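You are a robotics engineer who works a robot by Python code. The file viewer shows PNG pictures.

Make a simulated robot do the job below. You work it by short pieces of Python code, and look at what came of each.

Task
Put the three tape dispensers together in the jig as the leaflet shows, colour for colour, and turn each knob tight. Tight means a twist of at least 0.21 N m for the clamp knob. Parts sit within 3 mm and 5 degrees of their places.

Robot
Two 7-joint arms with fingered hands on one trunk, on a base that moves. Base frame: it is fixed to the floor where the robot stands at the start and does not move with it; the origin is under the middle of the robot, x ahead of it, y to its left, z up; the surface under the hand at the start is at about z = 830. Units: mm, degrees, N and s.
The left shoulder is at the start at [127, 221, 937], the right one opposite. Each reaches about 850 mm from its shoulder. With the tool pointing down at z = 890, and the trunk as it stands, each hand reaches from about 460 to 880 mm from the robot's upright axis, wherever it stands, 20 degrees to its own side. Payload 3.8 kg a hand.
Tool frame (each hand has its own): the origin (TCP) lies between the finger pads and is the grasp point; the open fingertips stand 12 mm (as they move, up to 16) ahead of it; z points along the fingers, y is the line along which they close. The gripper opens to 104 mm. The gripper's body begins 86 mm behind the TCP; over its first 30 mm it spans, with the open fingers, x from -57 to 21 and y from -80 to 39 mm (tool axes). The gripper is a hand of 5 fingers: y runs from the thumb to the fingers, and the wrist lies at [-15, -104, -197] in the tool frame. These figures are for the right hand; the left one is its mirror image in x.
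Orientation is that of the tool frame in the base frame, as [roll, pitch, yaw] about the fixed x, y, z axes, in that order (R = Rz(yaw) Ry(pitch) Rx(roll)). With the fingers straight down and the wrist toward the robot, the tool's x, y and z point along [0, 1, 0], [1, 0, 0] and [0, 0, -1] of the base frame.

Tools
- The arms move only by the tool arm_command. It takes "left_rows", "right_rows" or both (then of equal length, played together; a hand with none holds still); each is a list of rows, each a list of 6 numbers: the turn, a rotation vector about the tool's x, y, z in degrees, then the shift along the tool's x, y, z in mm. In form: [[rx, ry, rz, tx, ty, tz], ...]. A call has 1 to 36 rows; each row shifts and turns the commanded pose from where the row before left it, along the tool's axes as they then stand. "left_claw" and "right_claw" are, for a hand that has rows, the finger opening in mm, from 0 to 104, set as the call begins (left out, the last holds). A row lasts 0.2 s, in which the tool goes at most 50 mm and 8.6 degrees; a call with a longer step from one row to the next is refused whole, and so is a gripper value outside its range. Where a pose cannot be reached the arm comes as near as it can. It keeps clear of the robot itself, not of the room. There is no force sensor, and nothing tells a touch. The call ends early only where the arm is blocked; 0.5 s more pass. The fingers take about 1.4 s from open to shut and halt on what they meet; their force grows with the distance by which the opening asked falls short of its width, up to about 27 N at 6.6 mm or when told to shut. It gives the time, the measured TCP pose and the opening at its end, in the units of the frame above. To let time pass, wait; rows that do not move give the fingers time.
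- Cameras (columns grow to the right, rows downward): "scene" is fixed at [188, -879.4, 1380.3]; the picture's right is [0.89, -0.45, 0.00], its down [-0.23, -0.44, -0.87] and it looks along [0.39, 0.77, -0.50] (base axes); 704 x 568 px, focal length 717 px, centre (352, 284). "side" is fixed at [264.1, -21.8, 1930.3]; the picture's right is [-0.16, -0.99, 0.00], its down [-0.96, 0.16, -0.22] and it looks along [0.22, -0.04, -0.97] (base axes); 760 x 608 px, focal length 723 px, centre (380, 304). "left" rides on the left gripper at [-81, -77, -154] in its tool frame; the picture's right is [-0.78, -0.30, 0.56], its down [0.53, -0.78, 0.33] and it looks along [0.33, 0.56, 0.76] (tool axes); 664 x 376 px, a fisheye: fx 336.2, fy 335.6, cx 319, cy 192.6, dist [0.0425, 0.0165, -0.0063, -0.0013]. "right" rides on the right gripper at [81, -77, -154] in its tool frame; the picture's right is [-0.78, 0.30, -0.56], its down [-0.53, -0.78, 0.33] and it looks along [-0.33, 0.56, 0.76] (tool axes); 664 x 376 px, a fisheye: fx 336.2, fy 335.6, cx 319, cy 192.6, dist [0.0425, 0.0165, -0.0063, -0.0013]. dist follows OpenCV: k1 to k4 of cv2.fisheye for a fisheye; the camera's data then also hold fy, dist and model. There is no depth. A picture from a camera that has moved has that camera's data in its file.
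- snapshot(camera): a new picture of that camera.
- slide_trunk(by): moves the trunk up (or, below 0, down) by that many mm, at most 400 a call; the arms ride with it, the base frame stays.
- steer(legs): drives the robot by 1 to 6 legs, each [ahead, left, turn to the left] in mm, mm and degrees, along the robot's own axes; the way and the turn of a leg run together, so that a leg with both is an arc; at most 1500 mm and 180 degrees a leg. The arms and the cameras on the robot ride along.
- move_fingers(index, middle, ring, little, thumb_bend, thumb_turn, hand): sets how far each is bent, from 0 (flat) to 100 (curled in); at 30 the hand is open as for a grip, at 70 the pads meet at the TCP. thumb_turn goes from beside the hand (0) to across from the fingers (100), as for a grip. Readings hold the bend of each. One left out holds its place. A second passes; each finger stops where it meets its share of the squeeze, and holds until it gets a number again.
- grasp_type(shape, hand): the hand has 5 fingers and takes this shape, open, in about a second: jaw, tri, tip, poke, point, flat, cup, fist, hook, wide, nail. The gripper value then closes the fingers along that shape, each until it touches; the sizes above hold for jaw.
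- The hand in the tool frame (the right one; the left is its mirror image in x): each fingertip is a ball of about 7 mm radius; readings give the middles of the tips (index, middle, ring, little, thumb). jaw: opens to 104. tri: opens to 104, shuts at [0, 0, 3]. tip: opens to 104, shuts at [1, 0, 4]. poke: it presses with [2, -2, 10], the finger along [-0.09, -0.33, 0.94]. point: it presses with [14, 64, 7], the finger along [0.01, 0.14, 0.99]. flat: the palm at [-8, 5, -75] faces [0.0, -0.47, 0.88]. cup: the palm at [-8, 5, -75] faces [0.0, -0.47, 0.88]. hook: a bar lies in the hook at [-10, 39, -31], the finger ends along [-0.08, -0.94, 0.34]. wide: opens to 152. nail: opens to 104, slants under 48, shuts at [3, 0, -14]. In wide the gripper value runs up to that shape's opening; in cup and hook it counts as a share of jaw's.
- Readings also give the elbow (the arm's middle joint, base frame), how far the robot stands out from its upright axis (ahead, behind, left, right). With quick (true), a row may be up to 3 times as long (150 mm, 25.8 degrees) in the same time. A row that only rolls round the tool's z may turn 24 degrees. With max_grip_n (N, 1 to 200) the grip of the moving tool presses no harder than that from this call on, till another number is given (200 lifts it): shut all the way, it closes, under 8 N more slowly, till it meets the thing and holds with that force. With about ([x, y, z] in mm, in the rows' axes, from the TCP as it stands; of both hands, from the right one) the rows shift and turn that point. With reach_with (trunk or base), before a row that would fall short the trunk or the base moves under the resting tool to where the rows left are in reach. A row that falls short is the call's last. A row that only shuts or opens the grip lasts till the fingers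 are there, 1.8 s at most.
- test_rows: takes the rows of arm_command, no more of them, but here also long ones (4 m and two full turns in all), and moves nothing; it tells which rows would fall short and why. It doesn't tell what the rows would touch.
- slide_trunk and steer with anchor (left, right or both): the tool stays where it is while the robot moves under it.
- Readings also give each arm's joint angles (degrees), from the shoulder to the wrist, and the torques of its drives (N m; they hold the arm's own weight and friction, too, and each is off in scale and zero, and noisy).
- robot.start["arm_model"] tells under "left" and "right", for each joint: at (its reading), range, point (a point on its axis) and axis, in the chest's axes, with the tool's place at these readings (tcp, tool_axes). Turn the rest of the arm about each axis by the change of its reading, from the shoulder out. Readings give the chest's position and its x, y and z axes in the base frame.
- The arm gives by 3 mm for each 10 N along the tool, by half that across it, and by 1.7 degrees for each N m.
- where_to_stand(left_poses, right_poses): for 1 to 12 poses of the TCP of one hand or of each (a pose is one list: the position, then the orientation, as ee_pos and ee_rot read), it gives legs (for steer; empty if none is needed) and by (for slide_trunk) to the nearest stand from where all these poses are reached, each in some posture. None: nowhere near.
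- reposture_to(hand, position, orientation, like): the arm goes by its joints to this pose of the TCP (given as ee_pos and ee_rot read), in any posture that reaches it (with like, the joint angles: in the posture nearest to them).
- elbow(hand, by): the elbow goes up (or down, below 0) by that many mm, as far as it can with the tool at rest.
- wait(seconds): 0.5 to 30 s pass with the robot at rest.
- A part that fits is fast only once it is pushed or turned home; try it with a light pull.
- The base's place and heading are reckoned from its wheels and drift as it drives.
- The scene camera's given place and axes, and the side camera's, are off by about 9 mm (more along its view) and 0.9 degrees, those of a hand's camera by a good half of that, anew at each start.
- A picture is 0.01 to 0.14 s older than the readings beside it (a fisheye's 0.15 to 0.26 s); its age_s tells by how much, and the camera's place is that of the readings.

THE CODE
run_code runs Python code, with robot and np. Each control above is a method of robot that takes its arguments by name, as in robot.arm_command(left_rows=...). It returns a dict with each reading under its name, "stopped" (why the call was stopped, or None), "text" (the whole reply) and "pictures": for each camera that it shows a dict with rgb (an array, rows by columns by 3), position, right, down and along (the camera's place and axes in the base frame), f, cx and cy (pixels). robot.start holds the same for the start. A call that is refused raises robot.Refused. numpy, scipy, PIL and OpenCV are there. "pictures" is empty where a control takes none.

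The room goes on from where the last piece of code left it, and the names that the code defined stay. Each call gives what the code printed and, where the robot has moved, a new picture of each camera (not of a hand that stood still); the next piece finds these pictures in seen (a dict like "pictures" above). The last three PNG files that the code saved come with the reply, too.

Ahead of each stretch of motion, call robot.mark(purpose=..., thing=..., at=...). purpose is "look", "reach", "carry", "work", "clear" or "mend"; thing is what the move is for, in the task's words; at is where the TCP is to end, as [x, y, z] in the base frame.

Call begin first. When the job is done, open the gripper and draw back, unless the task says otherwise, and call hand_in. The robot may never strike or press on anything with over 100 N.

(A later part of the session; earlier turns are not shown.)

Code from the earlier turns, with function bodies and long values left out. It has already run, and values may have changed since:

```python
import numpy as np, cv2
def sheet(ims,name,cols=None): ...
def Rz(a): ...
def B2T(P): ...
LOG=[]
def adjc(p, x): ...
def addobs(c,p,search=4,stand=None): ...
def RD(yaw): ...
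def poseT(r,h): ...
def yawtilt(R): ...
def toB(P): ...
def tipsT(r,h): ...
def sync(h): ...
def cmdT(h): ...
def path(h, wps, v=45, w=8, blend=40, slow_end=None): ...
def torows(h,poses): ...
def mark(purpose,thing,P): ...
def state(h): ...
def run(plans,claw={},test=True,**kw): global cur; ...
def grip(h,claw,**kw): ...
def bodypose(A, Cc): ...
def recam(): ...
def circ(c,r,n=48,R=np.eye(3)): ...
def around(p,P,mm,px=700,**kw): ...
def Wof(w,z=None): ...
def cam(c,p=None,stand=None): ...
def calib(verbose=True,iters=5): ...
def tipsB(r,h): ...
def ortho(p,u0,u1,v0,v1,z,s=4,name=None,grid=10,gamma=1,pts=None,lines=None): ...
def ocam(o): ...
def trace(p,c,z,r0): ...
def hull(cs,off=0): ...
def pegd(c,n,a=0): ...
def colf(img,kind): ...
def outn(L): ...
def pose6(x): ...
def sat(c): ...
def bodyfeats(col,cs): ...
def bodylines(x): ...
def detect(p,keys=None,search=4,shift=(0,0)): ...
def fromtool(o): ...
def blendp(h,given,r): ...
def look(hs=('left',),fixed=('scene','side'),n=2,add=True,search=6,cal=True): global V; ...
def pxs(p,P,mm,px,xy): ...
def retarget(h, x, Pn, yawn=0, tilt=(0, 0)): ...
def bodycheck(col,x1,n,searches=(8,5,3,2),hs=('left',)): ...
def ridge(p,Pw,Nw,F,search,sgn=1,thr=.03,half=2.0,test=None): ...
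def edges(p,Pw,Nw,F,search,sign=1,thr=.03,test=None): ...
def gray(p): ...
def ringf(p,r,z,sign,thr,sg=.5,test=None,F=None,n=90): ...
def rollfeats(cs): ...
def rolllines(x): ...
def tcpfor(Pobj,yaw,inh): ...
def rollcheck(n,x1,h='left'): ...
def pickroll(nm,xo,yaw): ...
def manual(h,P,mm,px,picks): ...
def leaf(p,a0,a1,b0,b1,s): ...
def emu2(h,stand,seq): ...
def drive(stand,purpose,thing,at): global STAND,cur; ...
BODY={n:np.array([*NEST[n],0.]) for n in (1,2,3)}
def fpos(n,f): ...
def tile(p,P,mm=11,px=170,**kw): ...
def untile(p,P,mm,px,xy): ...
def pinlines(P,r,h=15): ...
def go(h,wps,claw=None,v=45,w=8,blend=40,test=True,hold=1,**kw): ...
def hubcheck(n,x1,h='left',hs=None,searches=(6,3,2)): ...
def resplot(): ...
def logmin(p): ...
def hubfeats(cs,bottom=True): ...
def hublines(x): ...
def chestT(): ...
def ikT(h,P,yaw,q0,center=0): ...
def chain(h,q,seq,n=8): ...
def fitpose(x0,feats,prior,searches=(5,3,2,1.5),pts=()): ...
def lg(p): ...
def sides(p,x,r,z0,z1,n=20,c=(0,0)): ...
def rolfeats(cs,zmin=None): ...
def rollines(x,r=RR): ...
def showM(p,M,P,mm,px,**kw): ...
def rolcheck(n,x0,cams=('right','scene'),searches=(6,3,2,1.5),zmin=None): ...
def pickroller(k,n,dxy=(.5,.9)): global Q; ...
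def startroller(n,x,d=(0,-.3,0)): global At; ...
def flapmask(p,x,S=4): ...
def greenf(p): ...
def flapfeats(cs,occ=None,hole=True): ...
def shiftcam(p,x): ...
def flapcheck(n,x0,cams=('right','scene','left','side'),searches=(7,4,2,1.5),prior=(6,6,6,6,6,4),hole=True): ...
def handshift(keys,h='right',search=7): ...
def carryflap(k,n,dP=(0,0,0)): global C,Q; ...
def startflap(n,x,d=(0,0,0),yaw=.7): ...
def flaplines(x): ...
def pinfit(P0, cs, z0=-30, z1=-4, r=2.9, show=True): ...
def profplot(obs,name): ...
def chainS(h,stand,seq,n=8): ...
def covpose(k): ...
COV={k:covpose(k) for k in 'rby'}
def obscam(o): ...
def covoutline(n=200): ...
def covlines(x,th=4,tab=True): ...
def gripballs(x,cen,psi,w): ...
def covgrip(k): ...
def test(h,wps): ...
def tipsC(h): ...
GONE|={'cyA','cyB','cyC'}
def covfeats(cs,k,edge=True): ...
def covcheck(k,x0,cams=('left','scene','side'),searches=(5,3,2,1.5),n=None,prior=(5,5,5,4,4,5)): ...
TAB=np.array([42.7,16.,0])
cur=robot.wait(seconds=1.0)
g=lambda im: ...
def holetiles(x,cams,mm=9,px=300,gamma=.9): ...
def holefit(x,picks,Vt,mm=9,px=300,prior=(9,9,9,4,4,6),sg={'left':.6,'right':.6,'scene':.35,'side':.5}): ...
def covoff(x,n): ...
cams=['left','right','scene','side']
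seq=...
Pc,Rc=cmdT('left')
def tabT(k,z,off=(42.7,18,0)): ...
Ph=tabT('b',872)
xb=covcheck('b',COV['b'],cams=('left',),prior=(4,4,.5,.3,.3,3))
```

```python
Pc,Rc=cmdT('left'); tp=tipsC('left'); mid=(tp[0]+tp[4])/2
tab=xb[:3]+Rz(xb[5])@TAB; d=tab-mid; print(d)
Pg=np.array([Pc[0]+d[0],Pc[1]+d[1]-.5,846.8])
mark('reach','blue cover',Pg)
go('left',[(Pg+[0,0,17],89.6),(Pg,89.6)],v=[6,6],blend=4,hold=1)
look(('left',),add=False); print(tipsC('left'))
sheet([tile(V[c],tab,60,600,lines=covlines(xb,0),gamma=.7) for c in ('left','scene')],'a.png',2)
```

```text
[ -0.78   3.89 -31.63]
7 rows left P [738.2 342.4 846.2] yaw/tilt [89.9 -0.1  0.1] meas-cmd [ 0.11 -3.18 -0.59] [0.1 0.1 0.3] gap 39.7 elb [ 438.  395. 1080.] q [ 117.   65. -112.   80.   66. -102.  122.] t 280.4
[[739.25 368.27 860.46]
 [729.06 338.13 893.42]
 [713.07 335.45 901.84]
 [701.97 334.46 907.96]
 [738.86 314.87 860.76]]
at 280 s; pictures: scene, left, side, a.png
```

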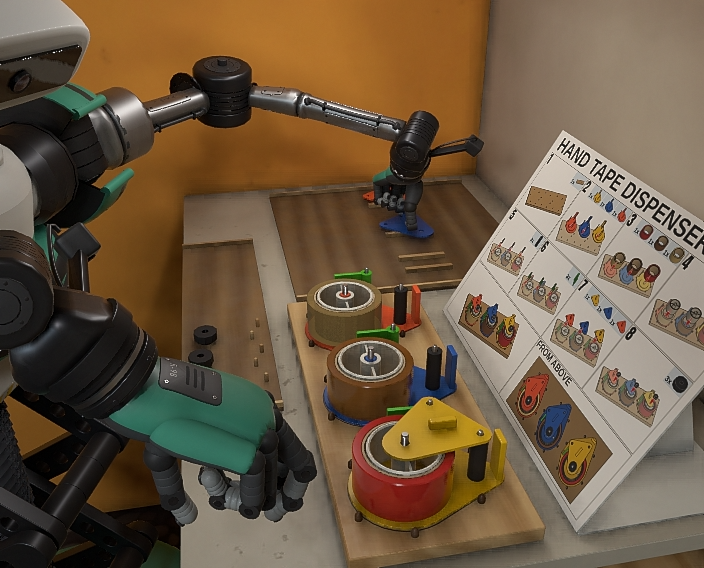

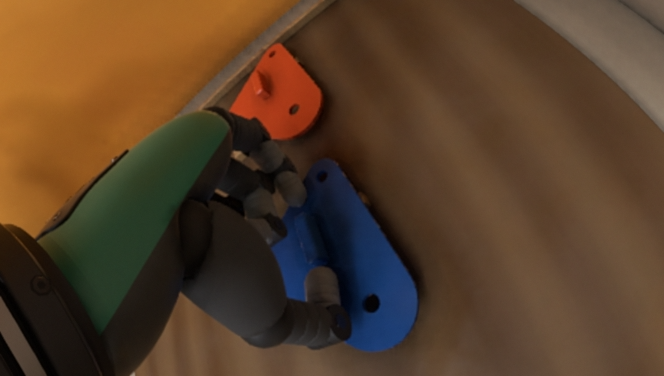

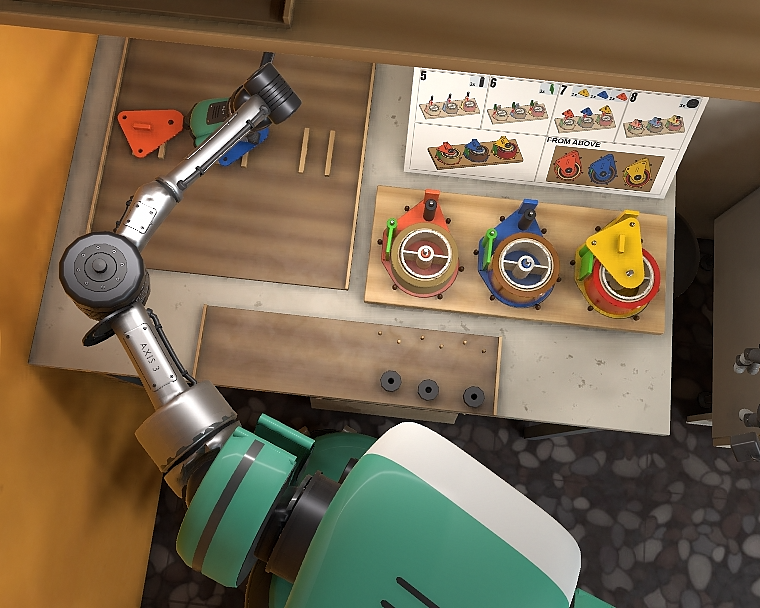

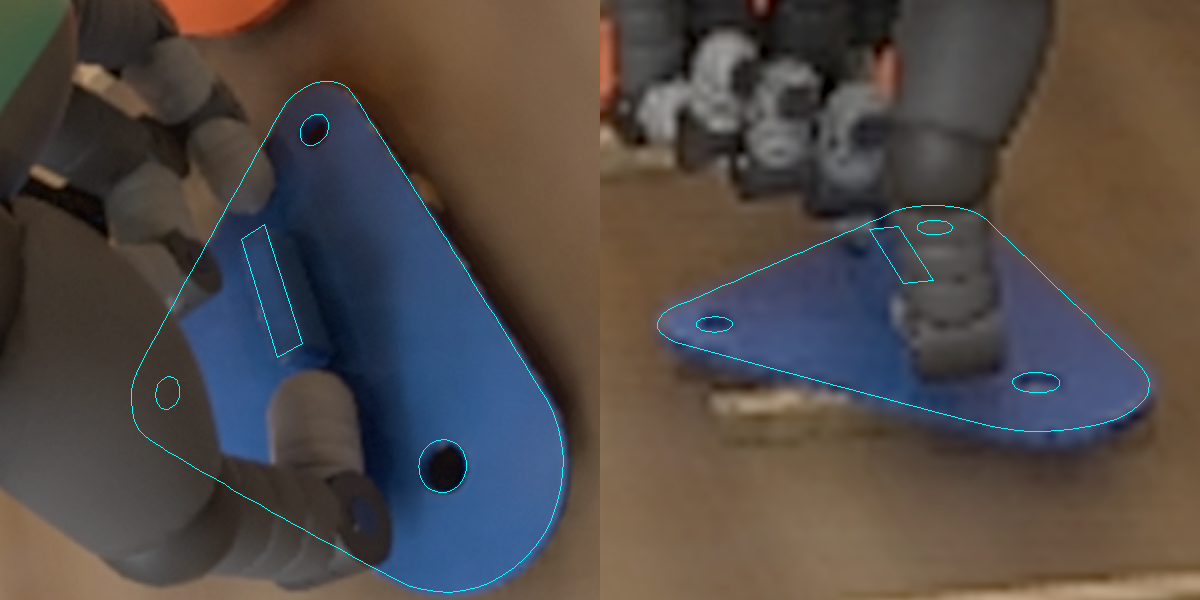

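```python
Pc,Rc=cmdT('left')
grip('left',0,max_grip_n=11)
GONE|={'cbA','cbB','cbC'}
mark('carry','blue cover',[609,-124,909])
go('left',[(Pc+[0,0,14],Rc)],v=4,hold=1)
look(('left',),add=False)
x=xb+[0,0,13,0,0,0]
xh=covcheck('b',x,cams=('left','scene'),prior=(4,4,3,3,3,3))
print(cur['left_fingertips'])
```

```text
1 rows left P [738.  341.8 846.3] yaw/tilt [89.9 -0.2  0.2] meas-cmd [-0.04 -3.74 -0.49] [0.2 0.2 0.3] gap 27.6 elb [ 438.  395. 1080.] q [ 117.   65. -112.   80.   66. -102.  122.] t 281.1
tips [[-2.9, 19.2, -14.5], [9.2, -4.2, -47.2], [25.2, -6.9, -55.6], [36.3, -7.9, -61.7], [-1.8, -22.4, -14.9]] bend [71.0, 93.0, 95.0, 96.0, 50.0, 100.0]
6 rows left P [737.9 344.8 860.5] yaw/tilt [89.9 -0.2  0.1] meas-cmd [-0.14 -0.76 -0.29] [0.1 0.2 0.3] gap 22.1 elb [ 434.  396. 1088.] q [ 118.   66. -111.   80.   66. -104.  121.] t 282.7
fit [757.56 303.24 866.05   0.35   1.09  91.61] sd [0.13 0.13 0.27 0.66 0.64 0.38] n [47, 17, 69, 10, 9] med 0.29
[[-2.3, 17.9, -12.6], [9.7, -3.3, -57.7], [25.3, -5.7, -63.6], [36.2, -7.3, -71.1], [-2.4, -20.5, -14.7]]
at 283 s; pictures: scene, left, side, a.png
```

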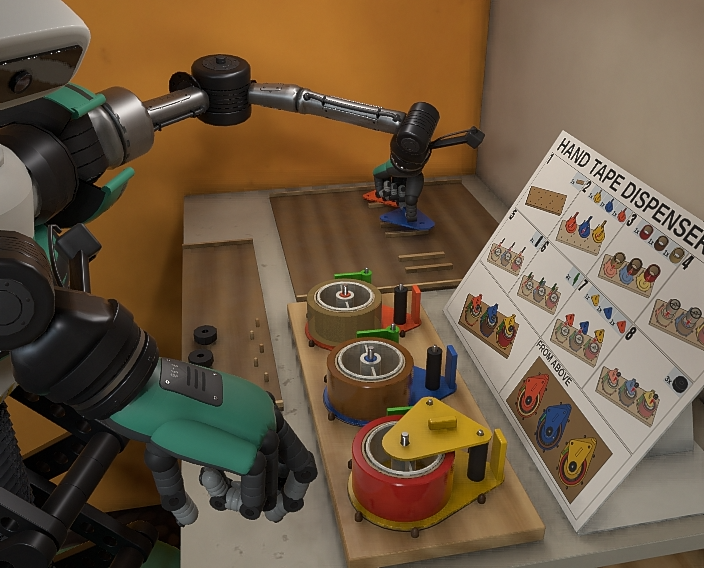

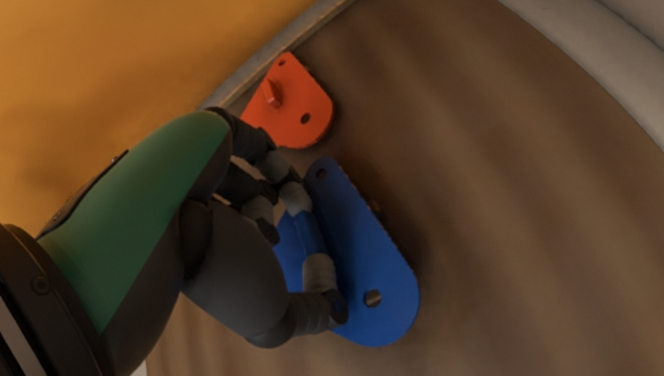

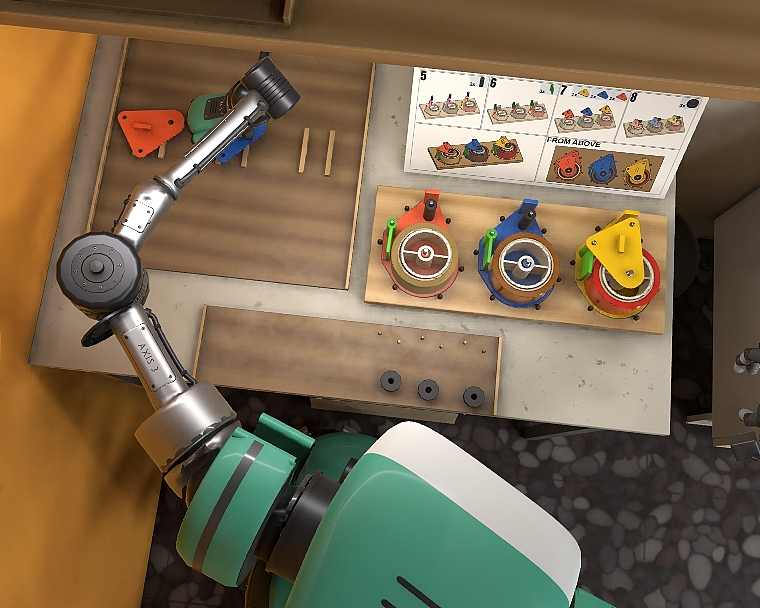

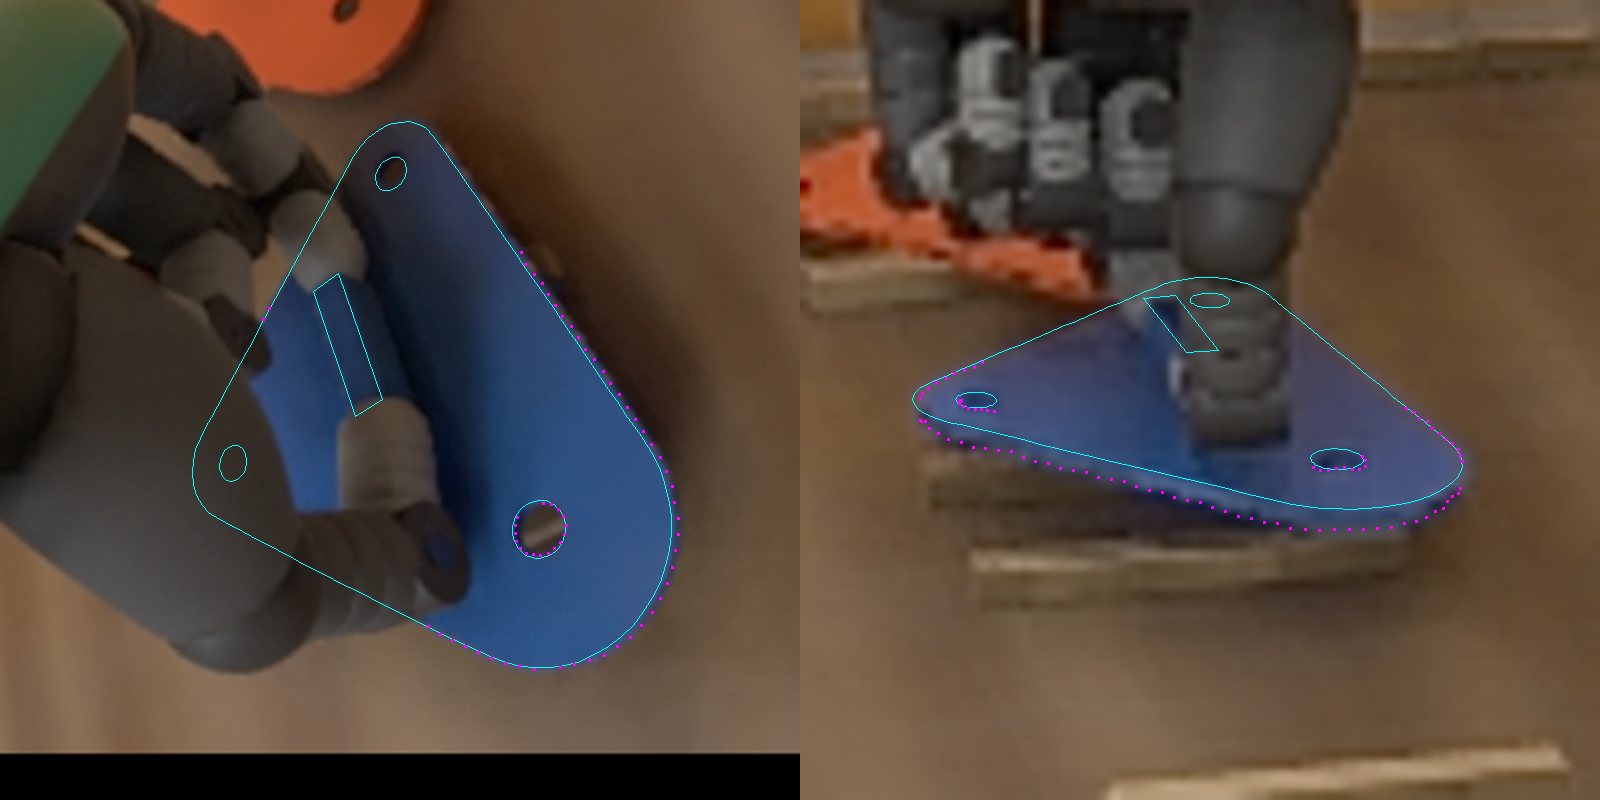

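```python
S=fpos(2,'S'); print(BODY[2])
Pn,Rn=retarget('left',xh,[S[0],S[1],933.5],yawn=BODY[2][2]); print(Pn,yawtilt(Rn))
Pc,Rc=cmdT('left')
mark('carry','blue cover',Pn+[0,0,-18.5])
go('left',[(Pc+[0,0,45],Rc),([680,170,965],52),(Pn+[0,30,35],Rn),(Pn+[0,0,12],Rn),(Pn,Rn)],v=[20,36,36,20,8],w=6.5,blend=[25,100,25,6],hold=3)
look(('left','right'),add=True)
x3=np.array([S[0],S[1],933.5,0,0,BODY[2][2]])
xh2=covcheck('b',x3,cams=('left','scene','side','right'),n=2,prior=(4,4,3,1.5,1.5,3))
Vold=dict(V)
sheet(holetiles(xh2,cams),'b.png',3)
```

```text
[ 564.97 -141.82    0.  ]
[ 607.93 -123.56  928.95] [-2.01  1.09 -0.35]
26 rows left P [ 608.2 -124.6  928.2] yaw/tilt [-2.    1.09 -0.34] meas-cmd [ 0.23 -1.08 -0.74] [ 0.01 -0.    0.01] gap 22.1 elb [ 492.  223. 1134.] q [120.  29. -99. 104.  66. -87.  94.] t 288.0
obs left 5 median px err [-0.42 -0.01]
obs right 6 median px err [-0.56 -1.02]
rms 1.0 E [-0.86  5.5   5.87 -0.57  0.03 -0.38] [-0.64 -1.73  0.97  0.61  0.4  -0.14] z 5.68 W [ 0.14  0.53 -0.24] sd 1.0218838695215031 [0.5  0.98 0.08] last n [ 0.78 -0.02 -0.64 -0.01  0.14 -0.28]
fit [ 565.33 -140.72  934.88   -0.57    0.33   -3.12] sd [0.11 0.14 0.27 0.23 0.22 0.18] n [64, 15, 10, 89, 9, 16, 20, 14, 3, 5] med 0.44
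S [0.34 1.06 5.88]  A [ 0.22 -3.07 13.44]  C [ 3.24 -1.2  13.11]
at 288 s; pictures: scene, left, side, a.png, b.png
```

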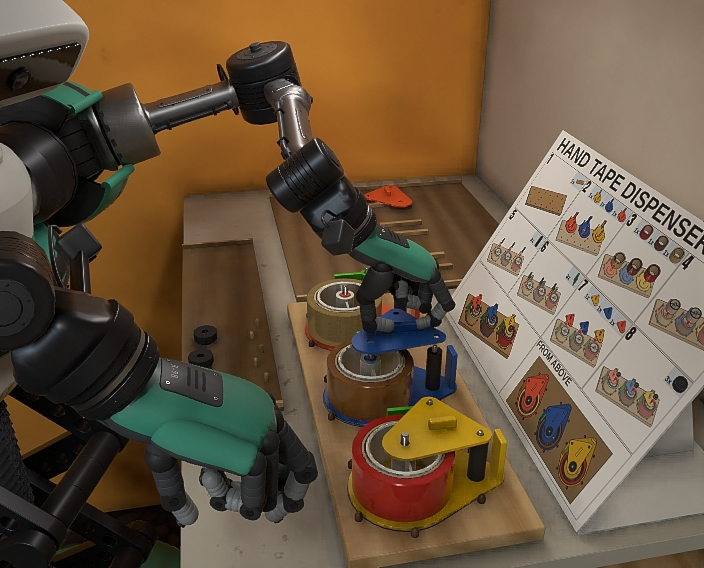

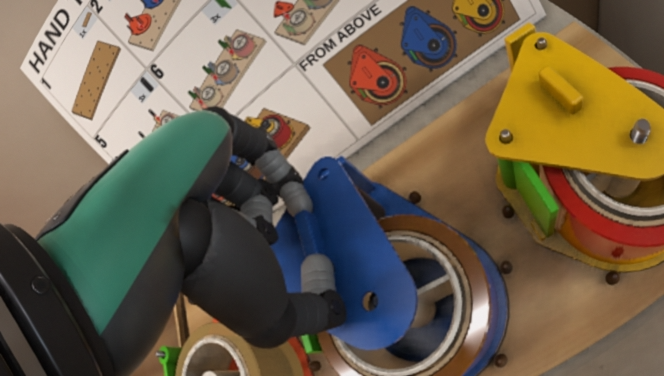

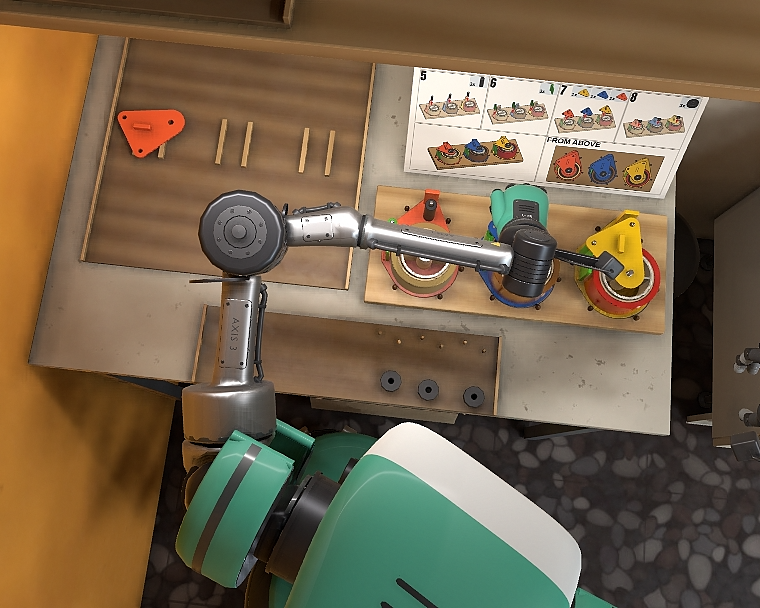

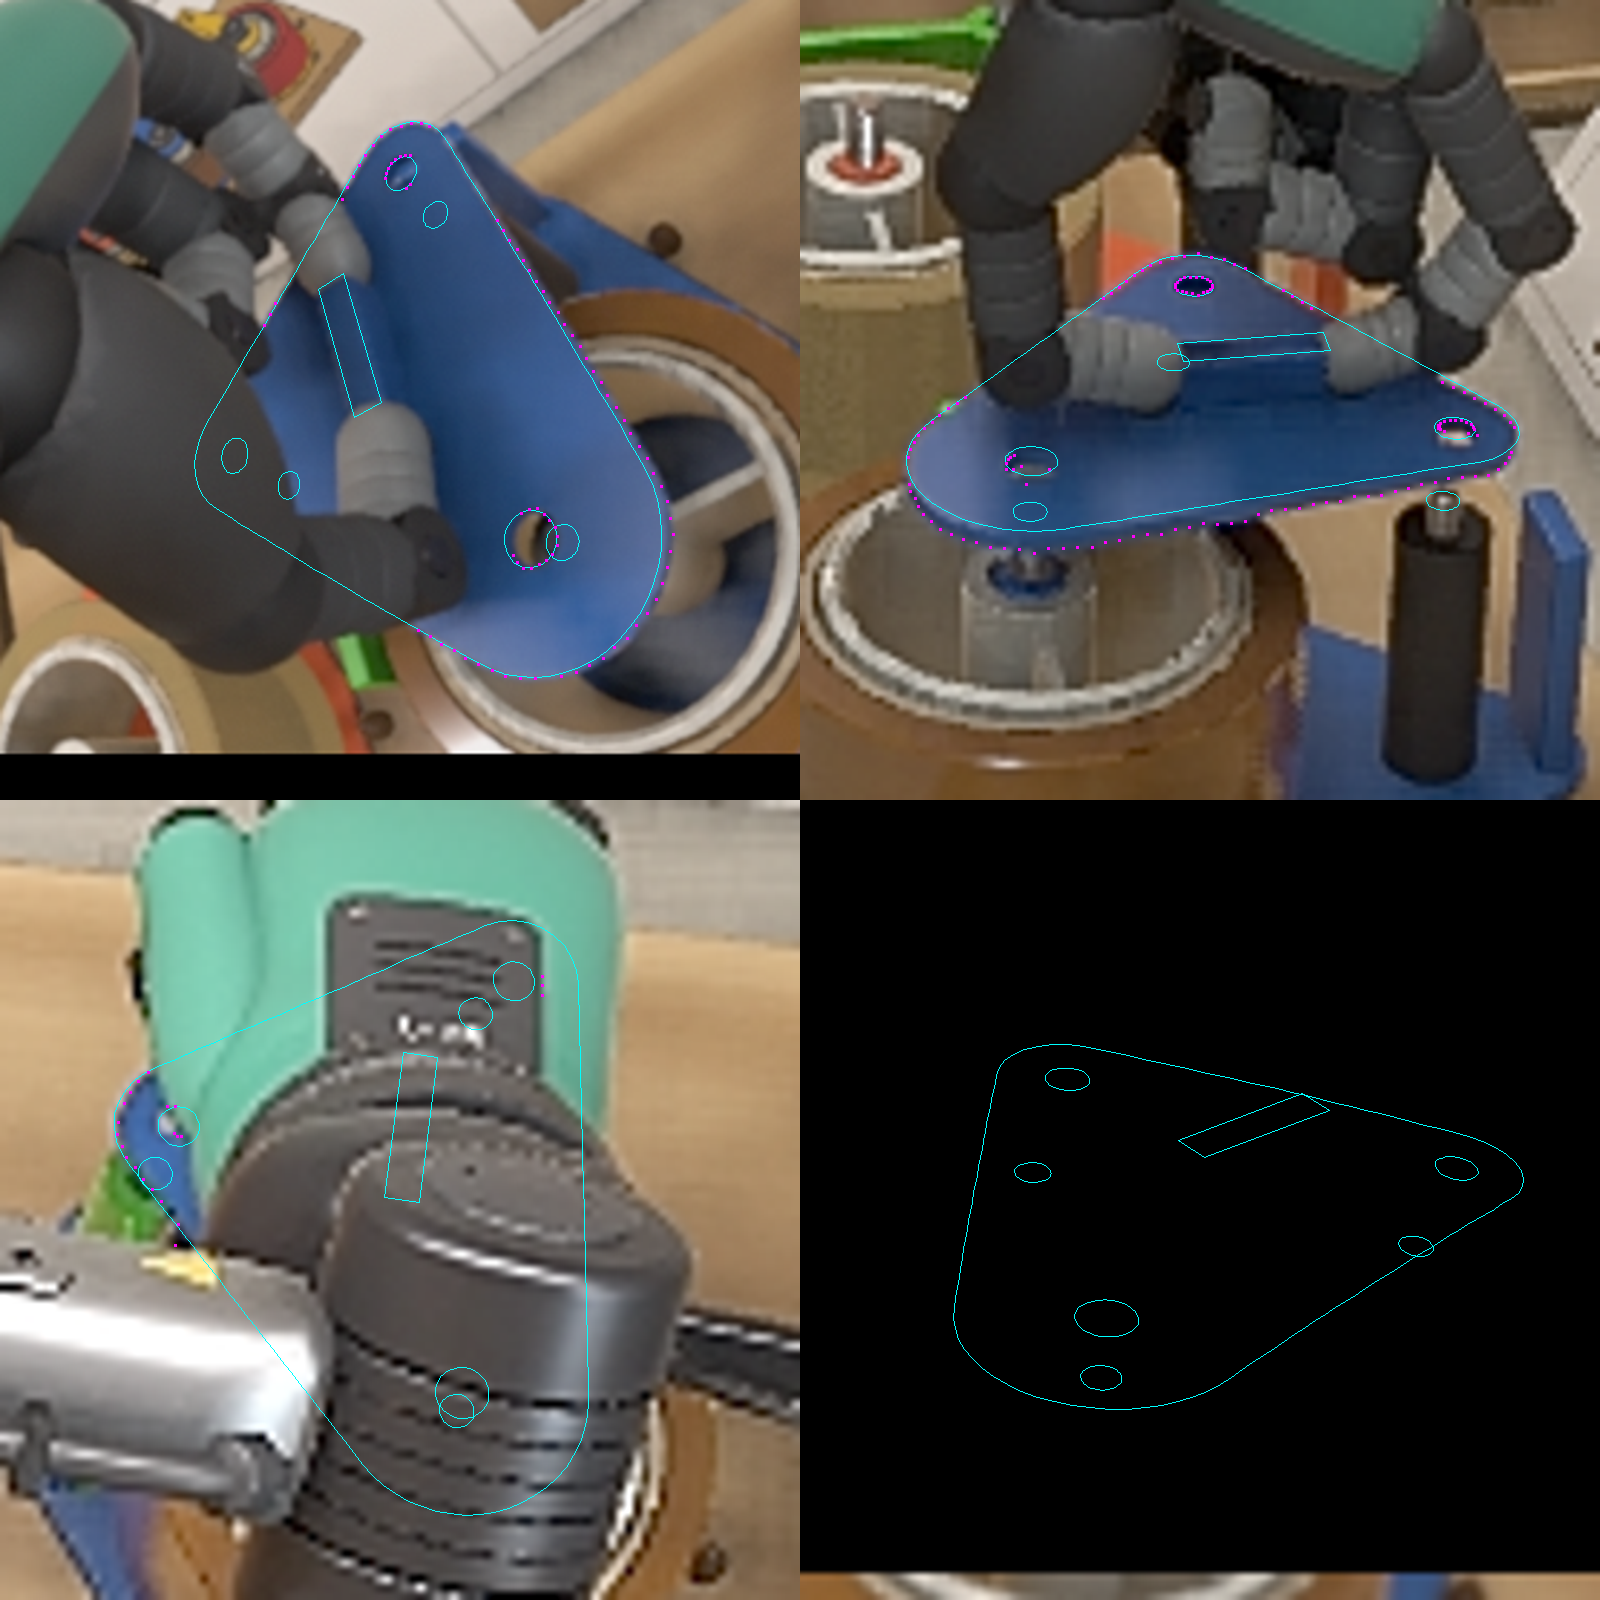

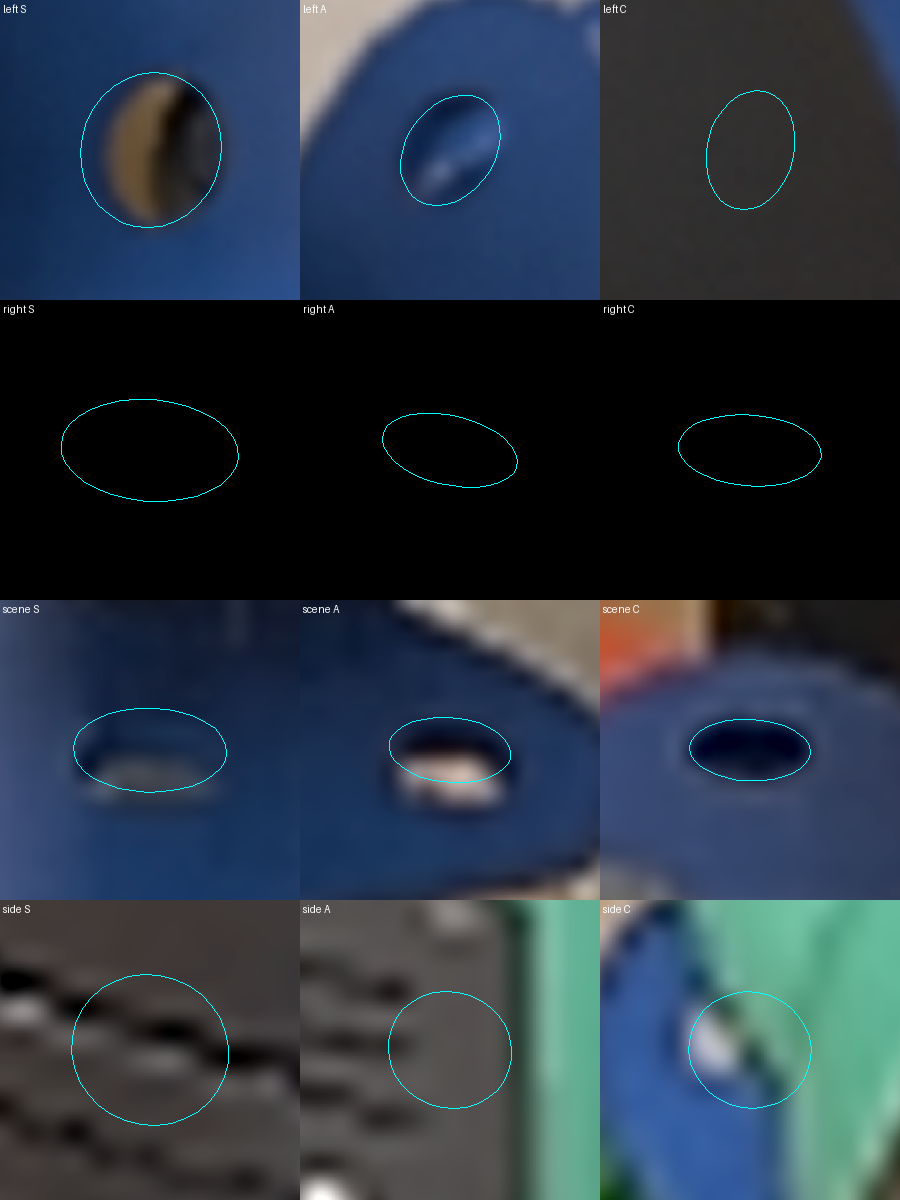

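```python
x2=holefit(xh2,{('left','S'):(156,150),('left','A'):(154,148),('scene','S'):(152,166),('scene','A'):(153,170),('scene','C'):(150,152),('side','C'):(147,145)},Vold)
covoff(x2,2)
sheet(holetiles(x2,['left','scene']),'a.png',3)
P,R=pose6(x2)
sheet([tile(V[c],P+R@[33,15,0],72,700,lines=covlines(x2,0)+[circ(fpos(2,f),3) for f in 'SAC'],gamma=.7) for c in ('left','scene')],'b.png',2)
print(V['oleft']['n'],V['oleft']['ob'].keys())
```

```text
fit [ 565.55 -140.65  933.69    0.32    0.14   -3.19] sd [0.22 0.36 0.56 0.58 0.47 0.3 ] res [ 0.1 -0.3  0.7  0.9  0.2 -0.1 -0.  -1.   0.6  0.1  0.2  0.1]
S[0.57 1.19 5.19]  A[ 0.45 -3.04 13.  ]  C[ 3.54 -1.12 13.4 ]
[ 0.29 -0.14 -0.52 -0.08 -0.11  0.01] dict_keys(['p1c', 'p2b', 'p2c', 'p3e', 'p3f'])
at 288 s; pictures: a.png, b.png
```

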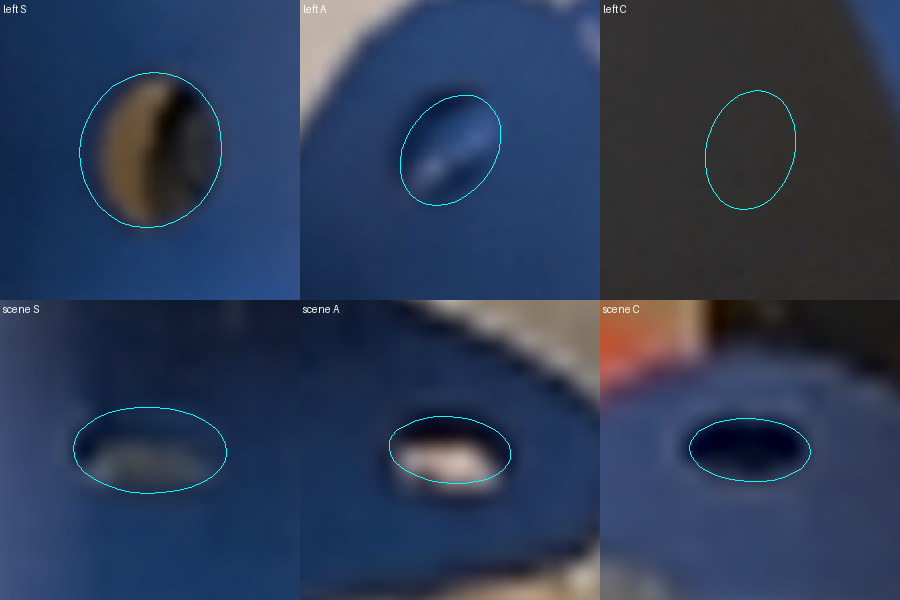

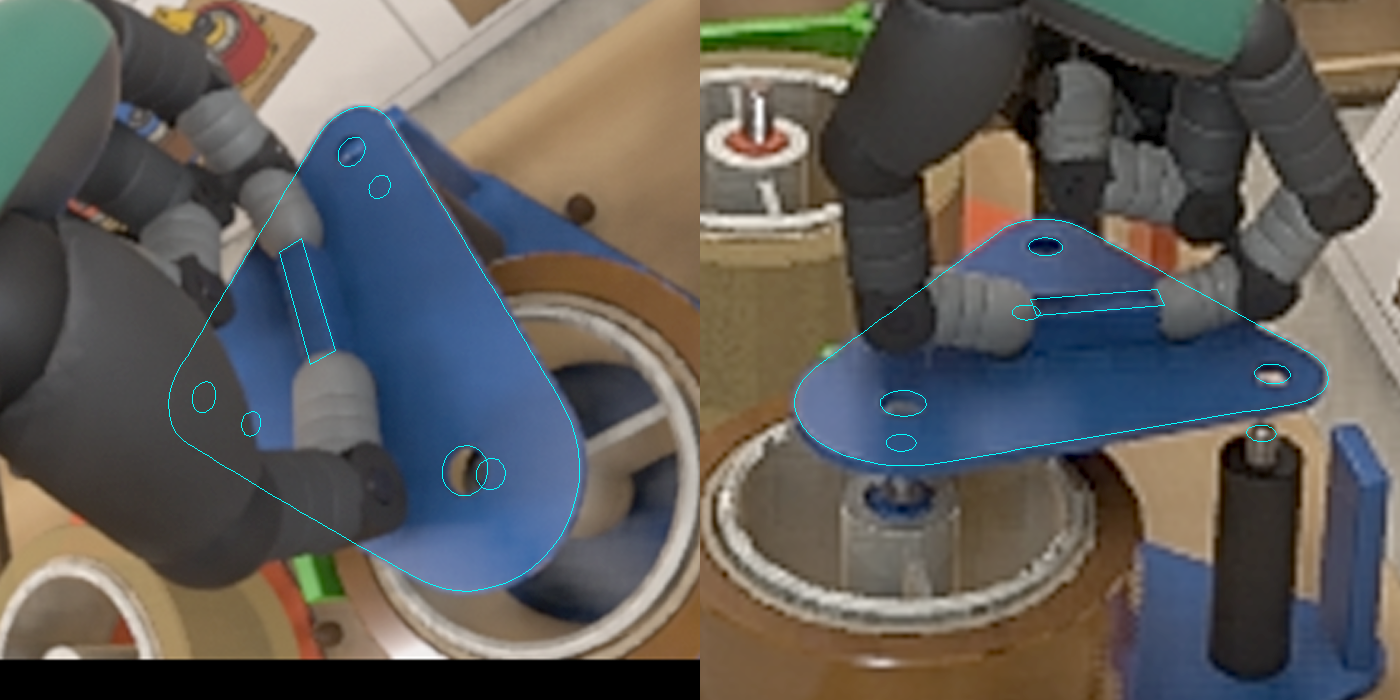

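```python
Pn,Rn=retarget('left',x2,[S[0],S[1],930.8],yawn=0.0)
mark('carry','blue cover',Pn+[0,0,-15.8])
p1=path('left',[(Pn,Rn)],3,1.6,0)
pl=p1+[p1[-1]]*1+[(Pn+[0,0,-dz],Rn) for dz in (1.2,3.2,5.4,7.3,7.3,7.3)]
run({'left':pl})
print(cur['left_joint torques'])
look(('left',),add=False)
x3=np.array([S[0],S[1],923.5,0,0,0])
sheet(holetiles(x3,['left','scene','side']),'a.png',3)
P,R=pose6(x3)
sheet([tile(V[c],P+R@[33,15,0],72,700,lines=covlines(x3,0),gamma=.7) for c in ('left','scene')],'b.png',2)
```

```text
11 rows left P [ 608.3 -123.4  918.4] yaw/tilt [ 0.93  1.2  -0.28] meas-cmd [ 2.   -0.7  -0.34] [ 0.34  0.04 -0.28] gap 22.1 elb [ 494.  220. 1140.] q [ 121.   28. -102.  104.   66.  -87.   98.] t 290.5
[16.57, 1.23, 6.58, -1.2, -0.89, -0.06, -0.03]
at 291 s; pictures: scene, left, side, a.png, b.png
```

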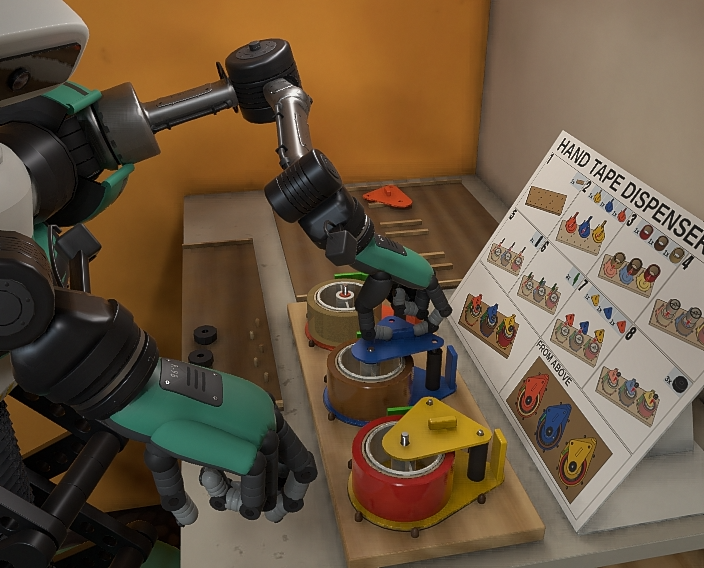

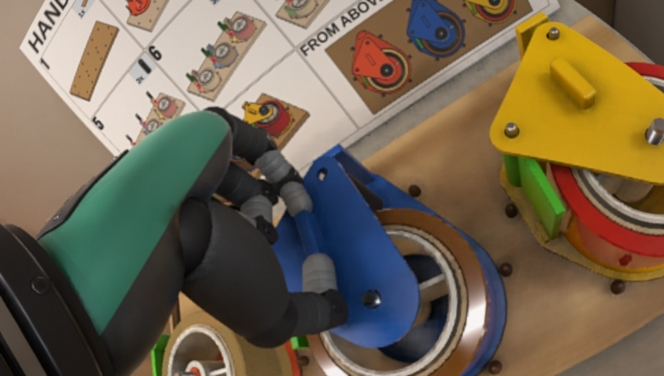

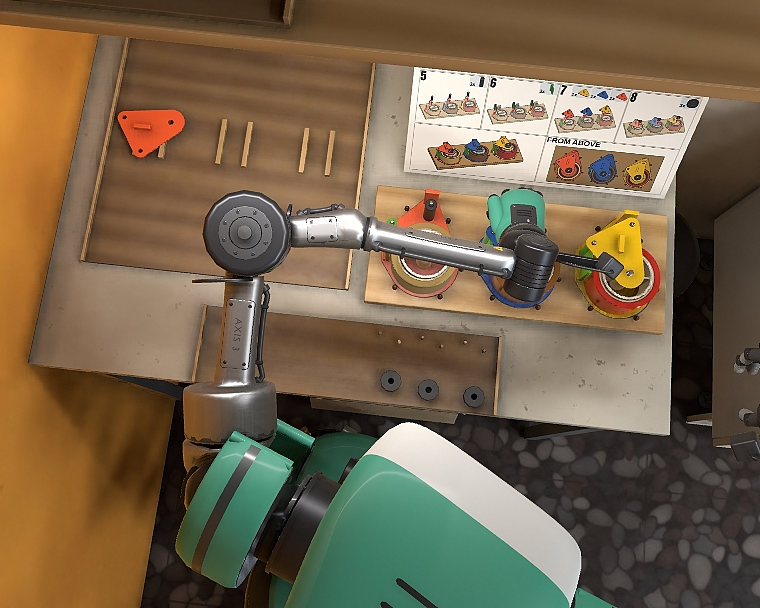

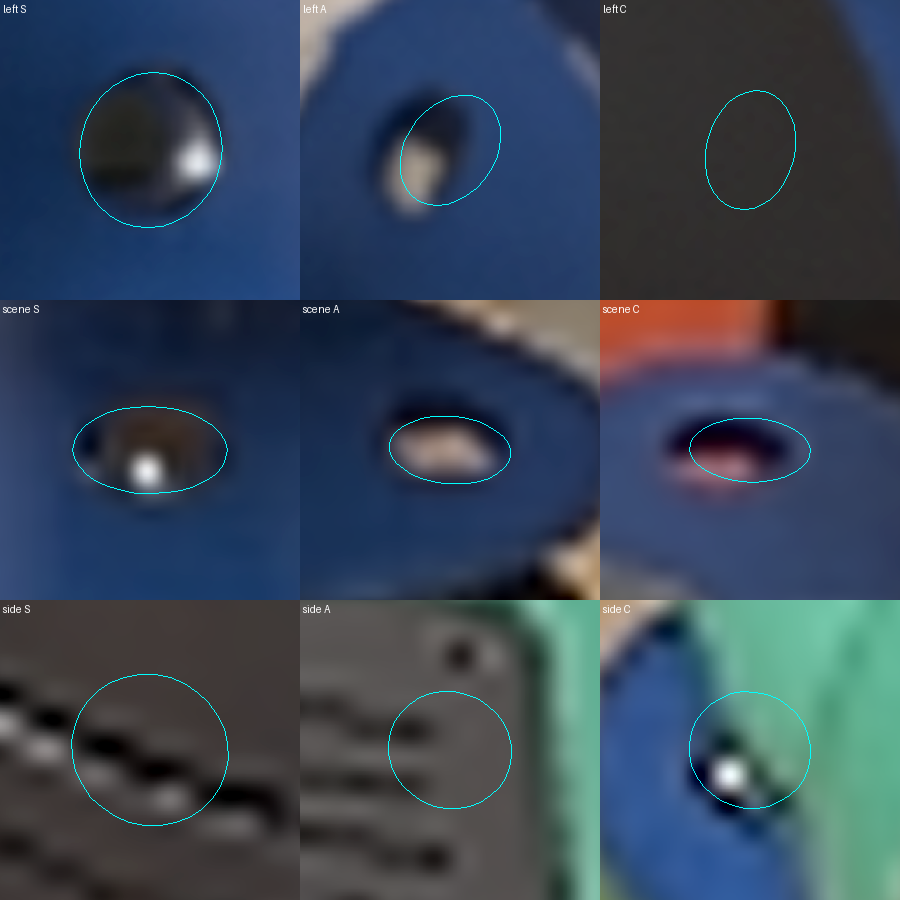

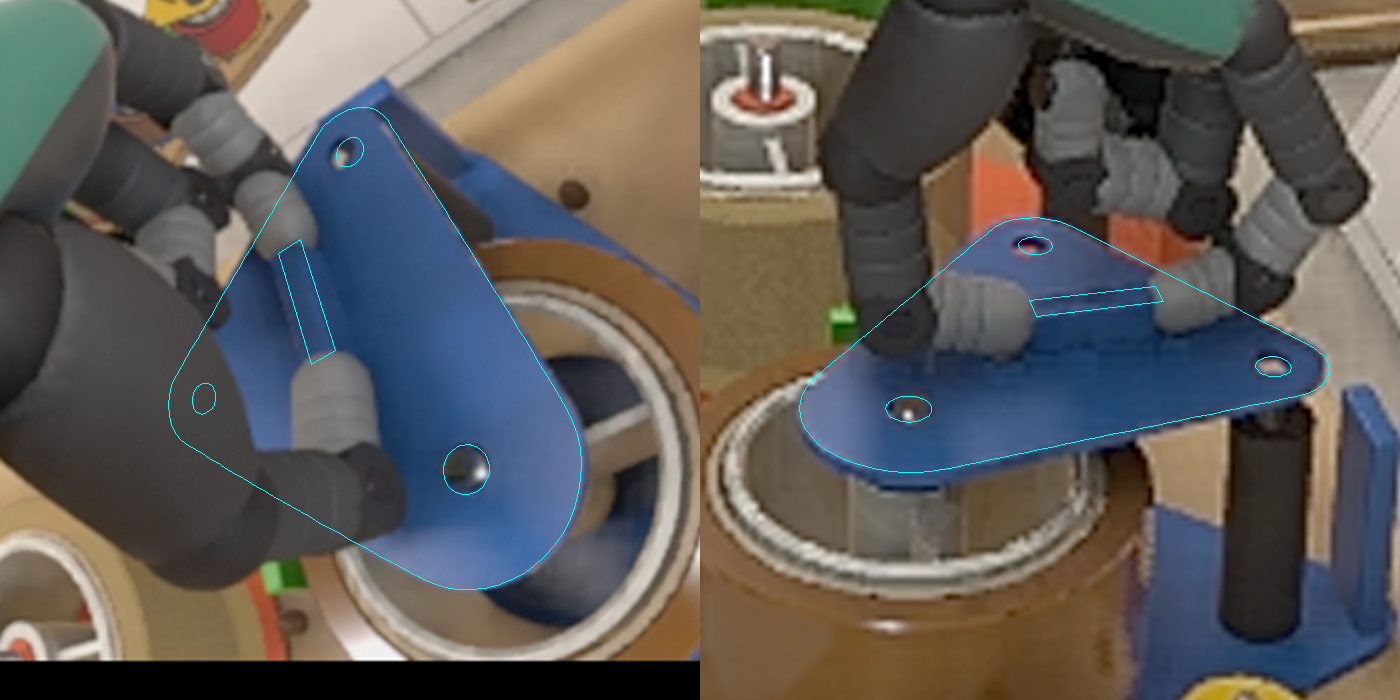

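```python
Vold=dict(V)
x2=holefit(x3,{('left','S'):(150,147),('left','A'):(120,150),('scene','S'):(150,152),('scene','A'):(146,140),('scene','C'):(128,153),('side','C'):(140,175)},Vold)
covoff(x2,2)
Pc,Rc=cmdT('left')
dy=-x2[5]; Pn=np.r_[S[:2],Pc[2]]+Rz(dy)@(Pc-np.r_[S[:2],Pc[2]]); Rn=Rz(dy*.6)@Rc; print(Pn-Pc)
pl=[(Pc+(Pn-Pc)*.6,Rz(dy*.35)@Rc),(Pn,Rn),(Pn,Rn)]+[(Pn+[0,0,-dz],Rn) for dz in (1.,2.8,4.8,6.8,8.7,8.7,8.7)]
run({'left':pl})
print(cur['left_joint torques'])
look(('left',),add=False)
x3=np.array([S[0],S[1],915,0,0,0])
sheet(holetiles(x3,['left','scene','side']),'a.png',3)
P,R=pose6(x3)
sheet([tile(V[c],P+R@[33,15,0],72,700,lines=covlines(x3,0),gamma=.7) for c in ('left','scene')],'b.png',2)
```

```text
fit [ 565.11 -142.03  923.59   -0.87   -0.34    1.18] sd [0.22 0.36 0.57 0.59 0.47 0.3 ] res [ 0.3 -0.2  1.2  1.2  0.5 -0.2 -0.  -1.5  0.5  0.1 -0.2 -0.6]
S[ 0.17 -0.26 -4.91]  A[0.15 1.3  3.55]  C[-0.96  0.54  2.5 ]
[ 0.39 -0.85  0.  ]
10 rows left P [ 607.2 -125.6  910.2] yaw/tilt [ 0.34  1.01 -0.89] meas-cmd [ 0.46 -2.03  0.16] [-0.27  0.23 -0.17] gap 22.0 elb [ 495.  220. 1135.] q [ 120.   28. -102.  104.   65.  -86.   99.] t 292.6
[16.19, 1.58, 6.47, -1.12, -0.88, -0.1, -0.01]
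at 293 s; pictures: scene, left, side, a.png, b.png
```

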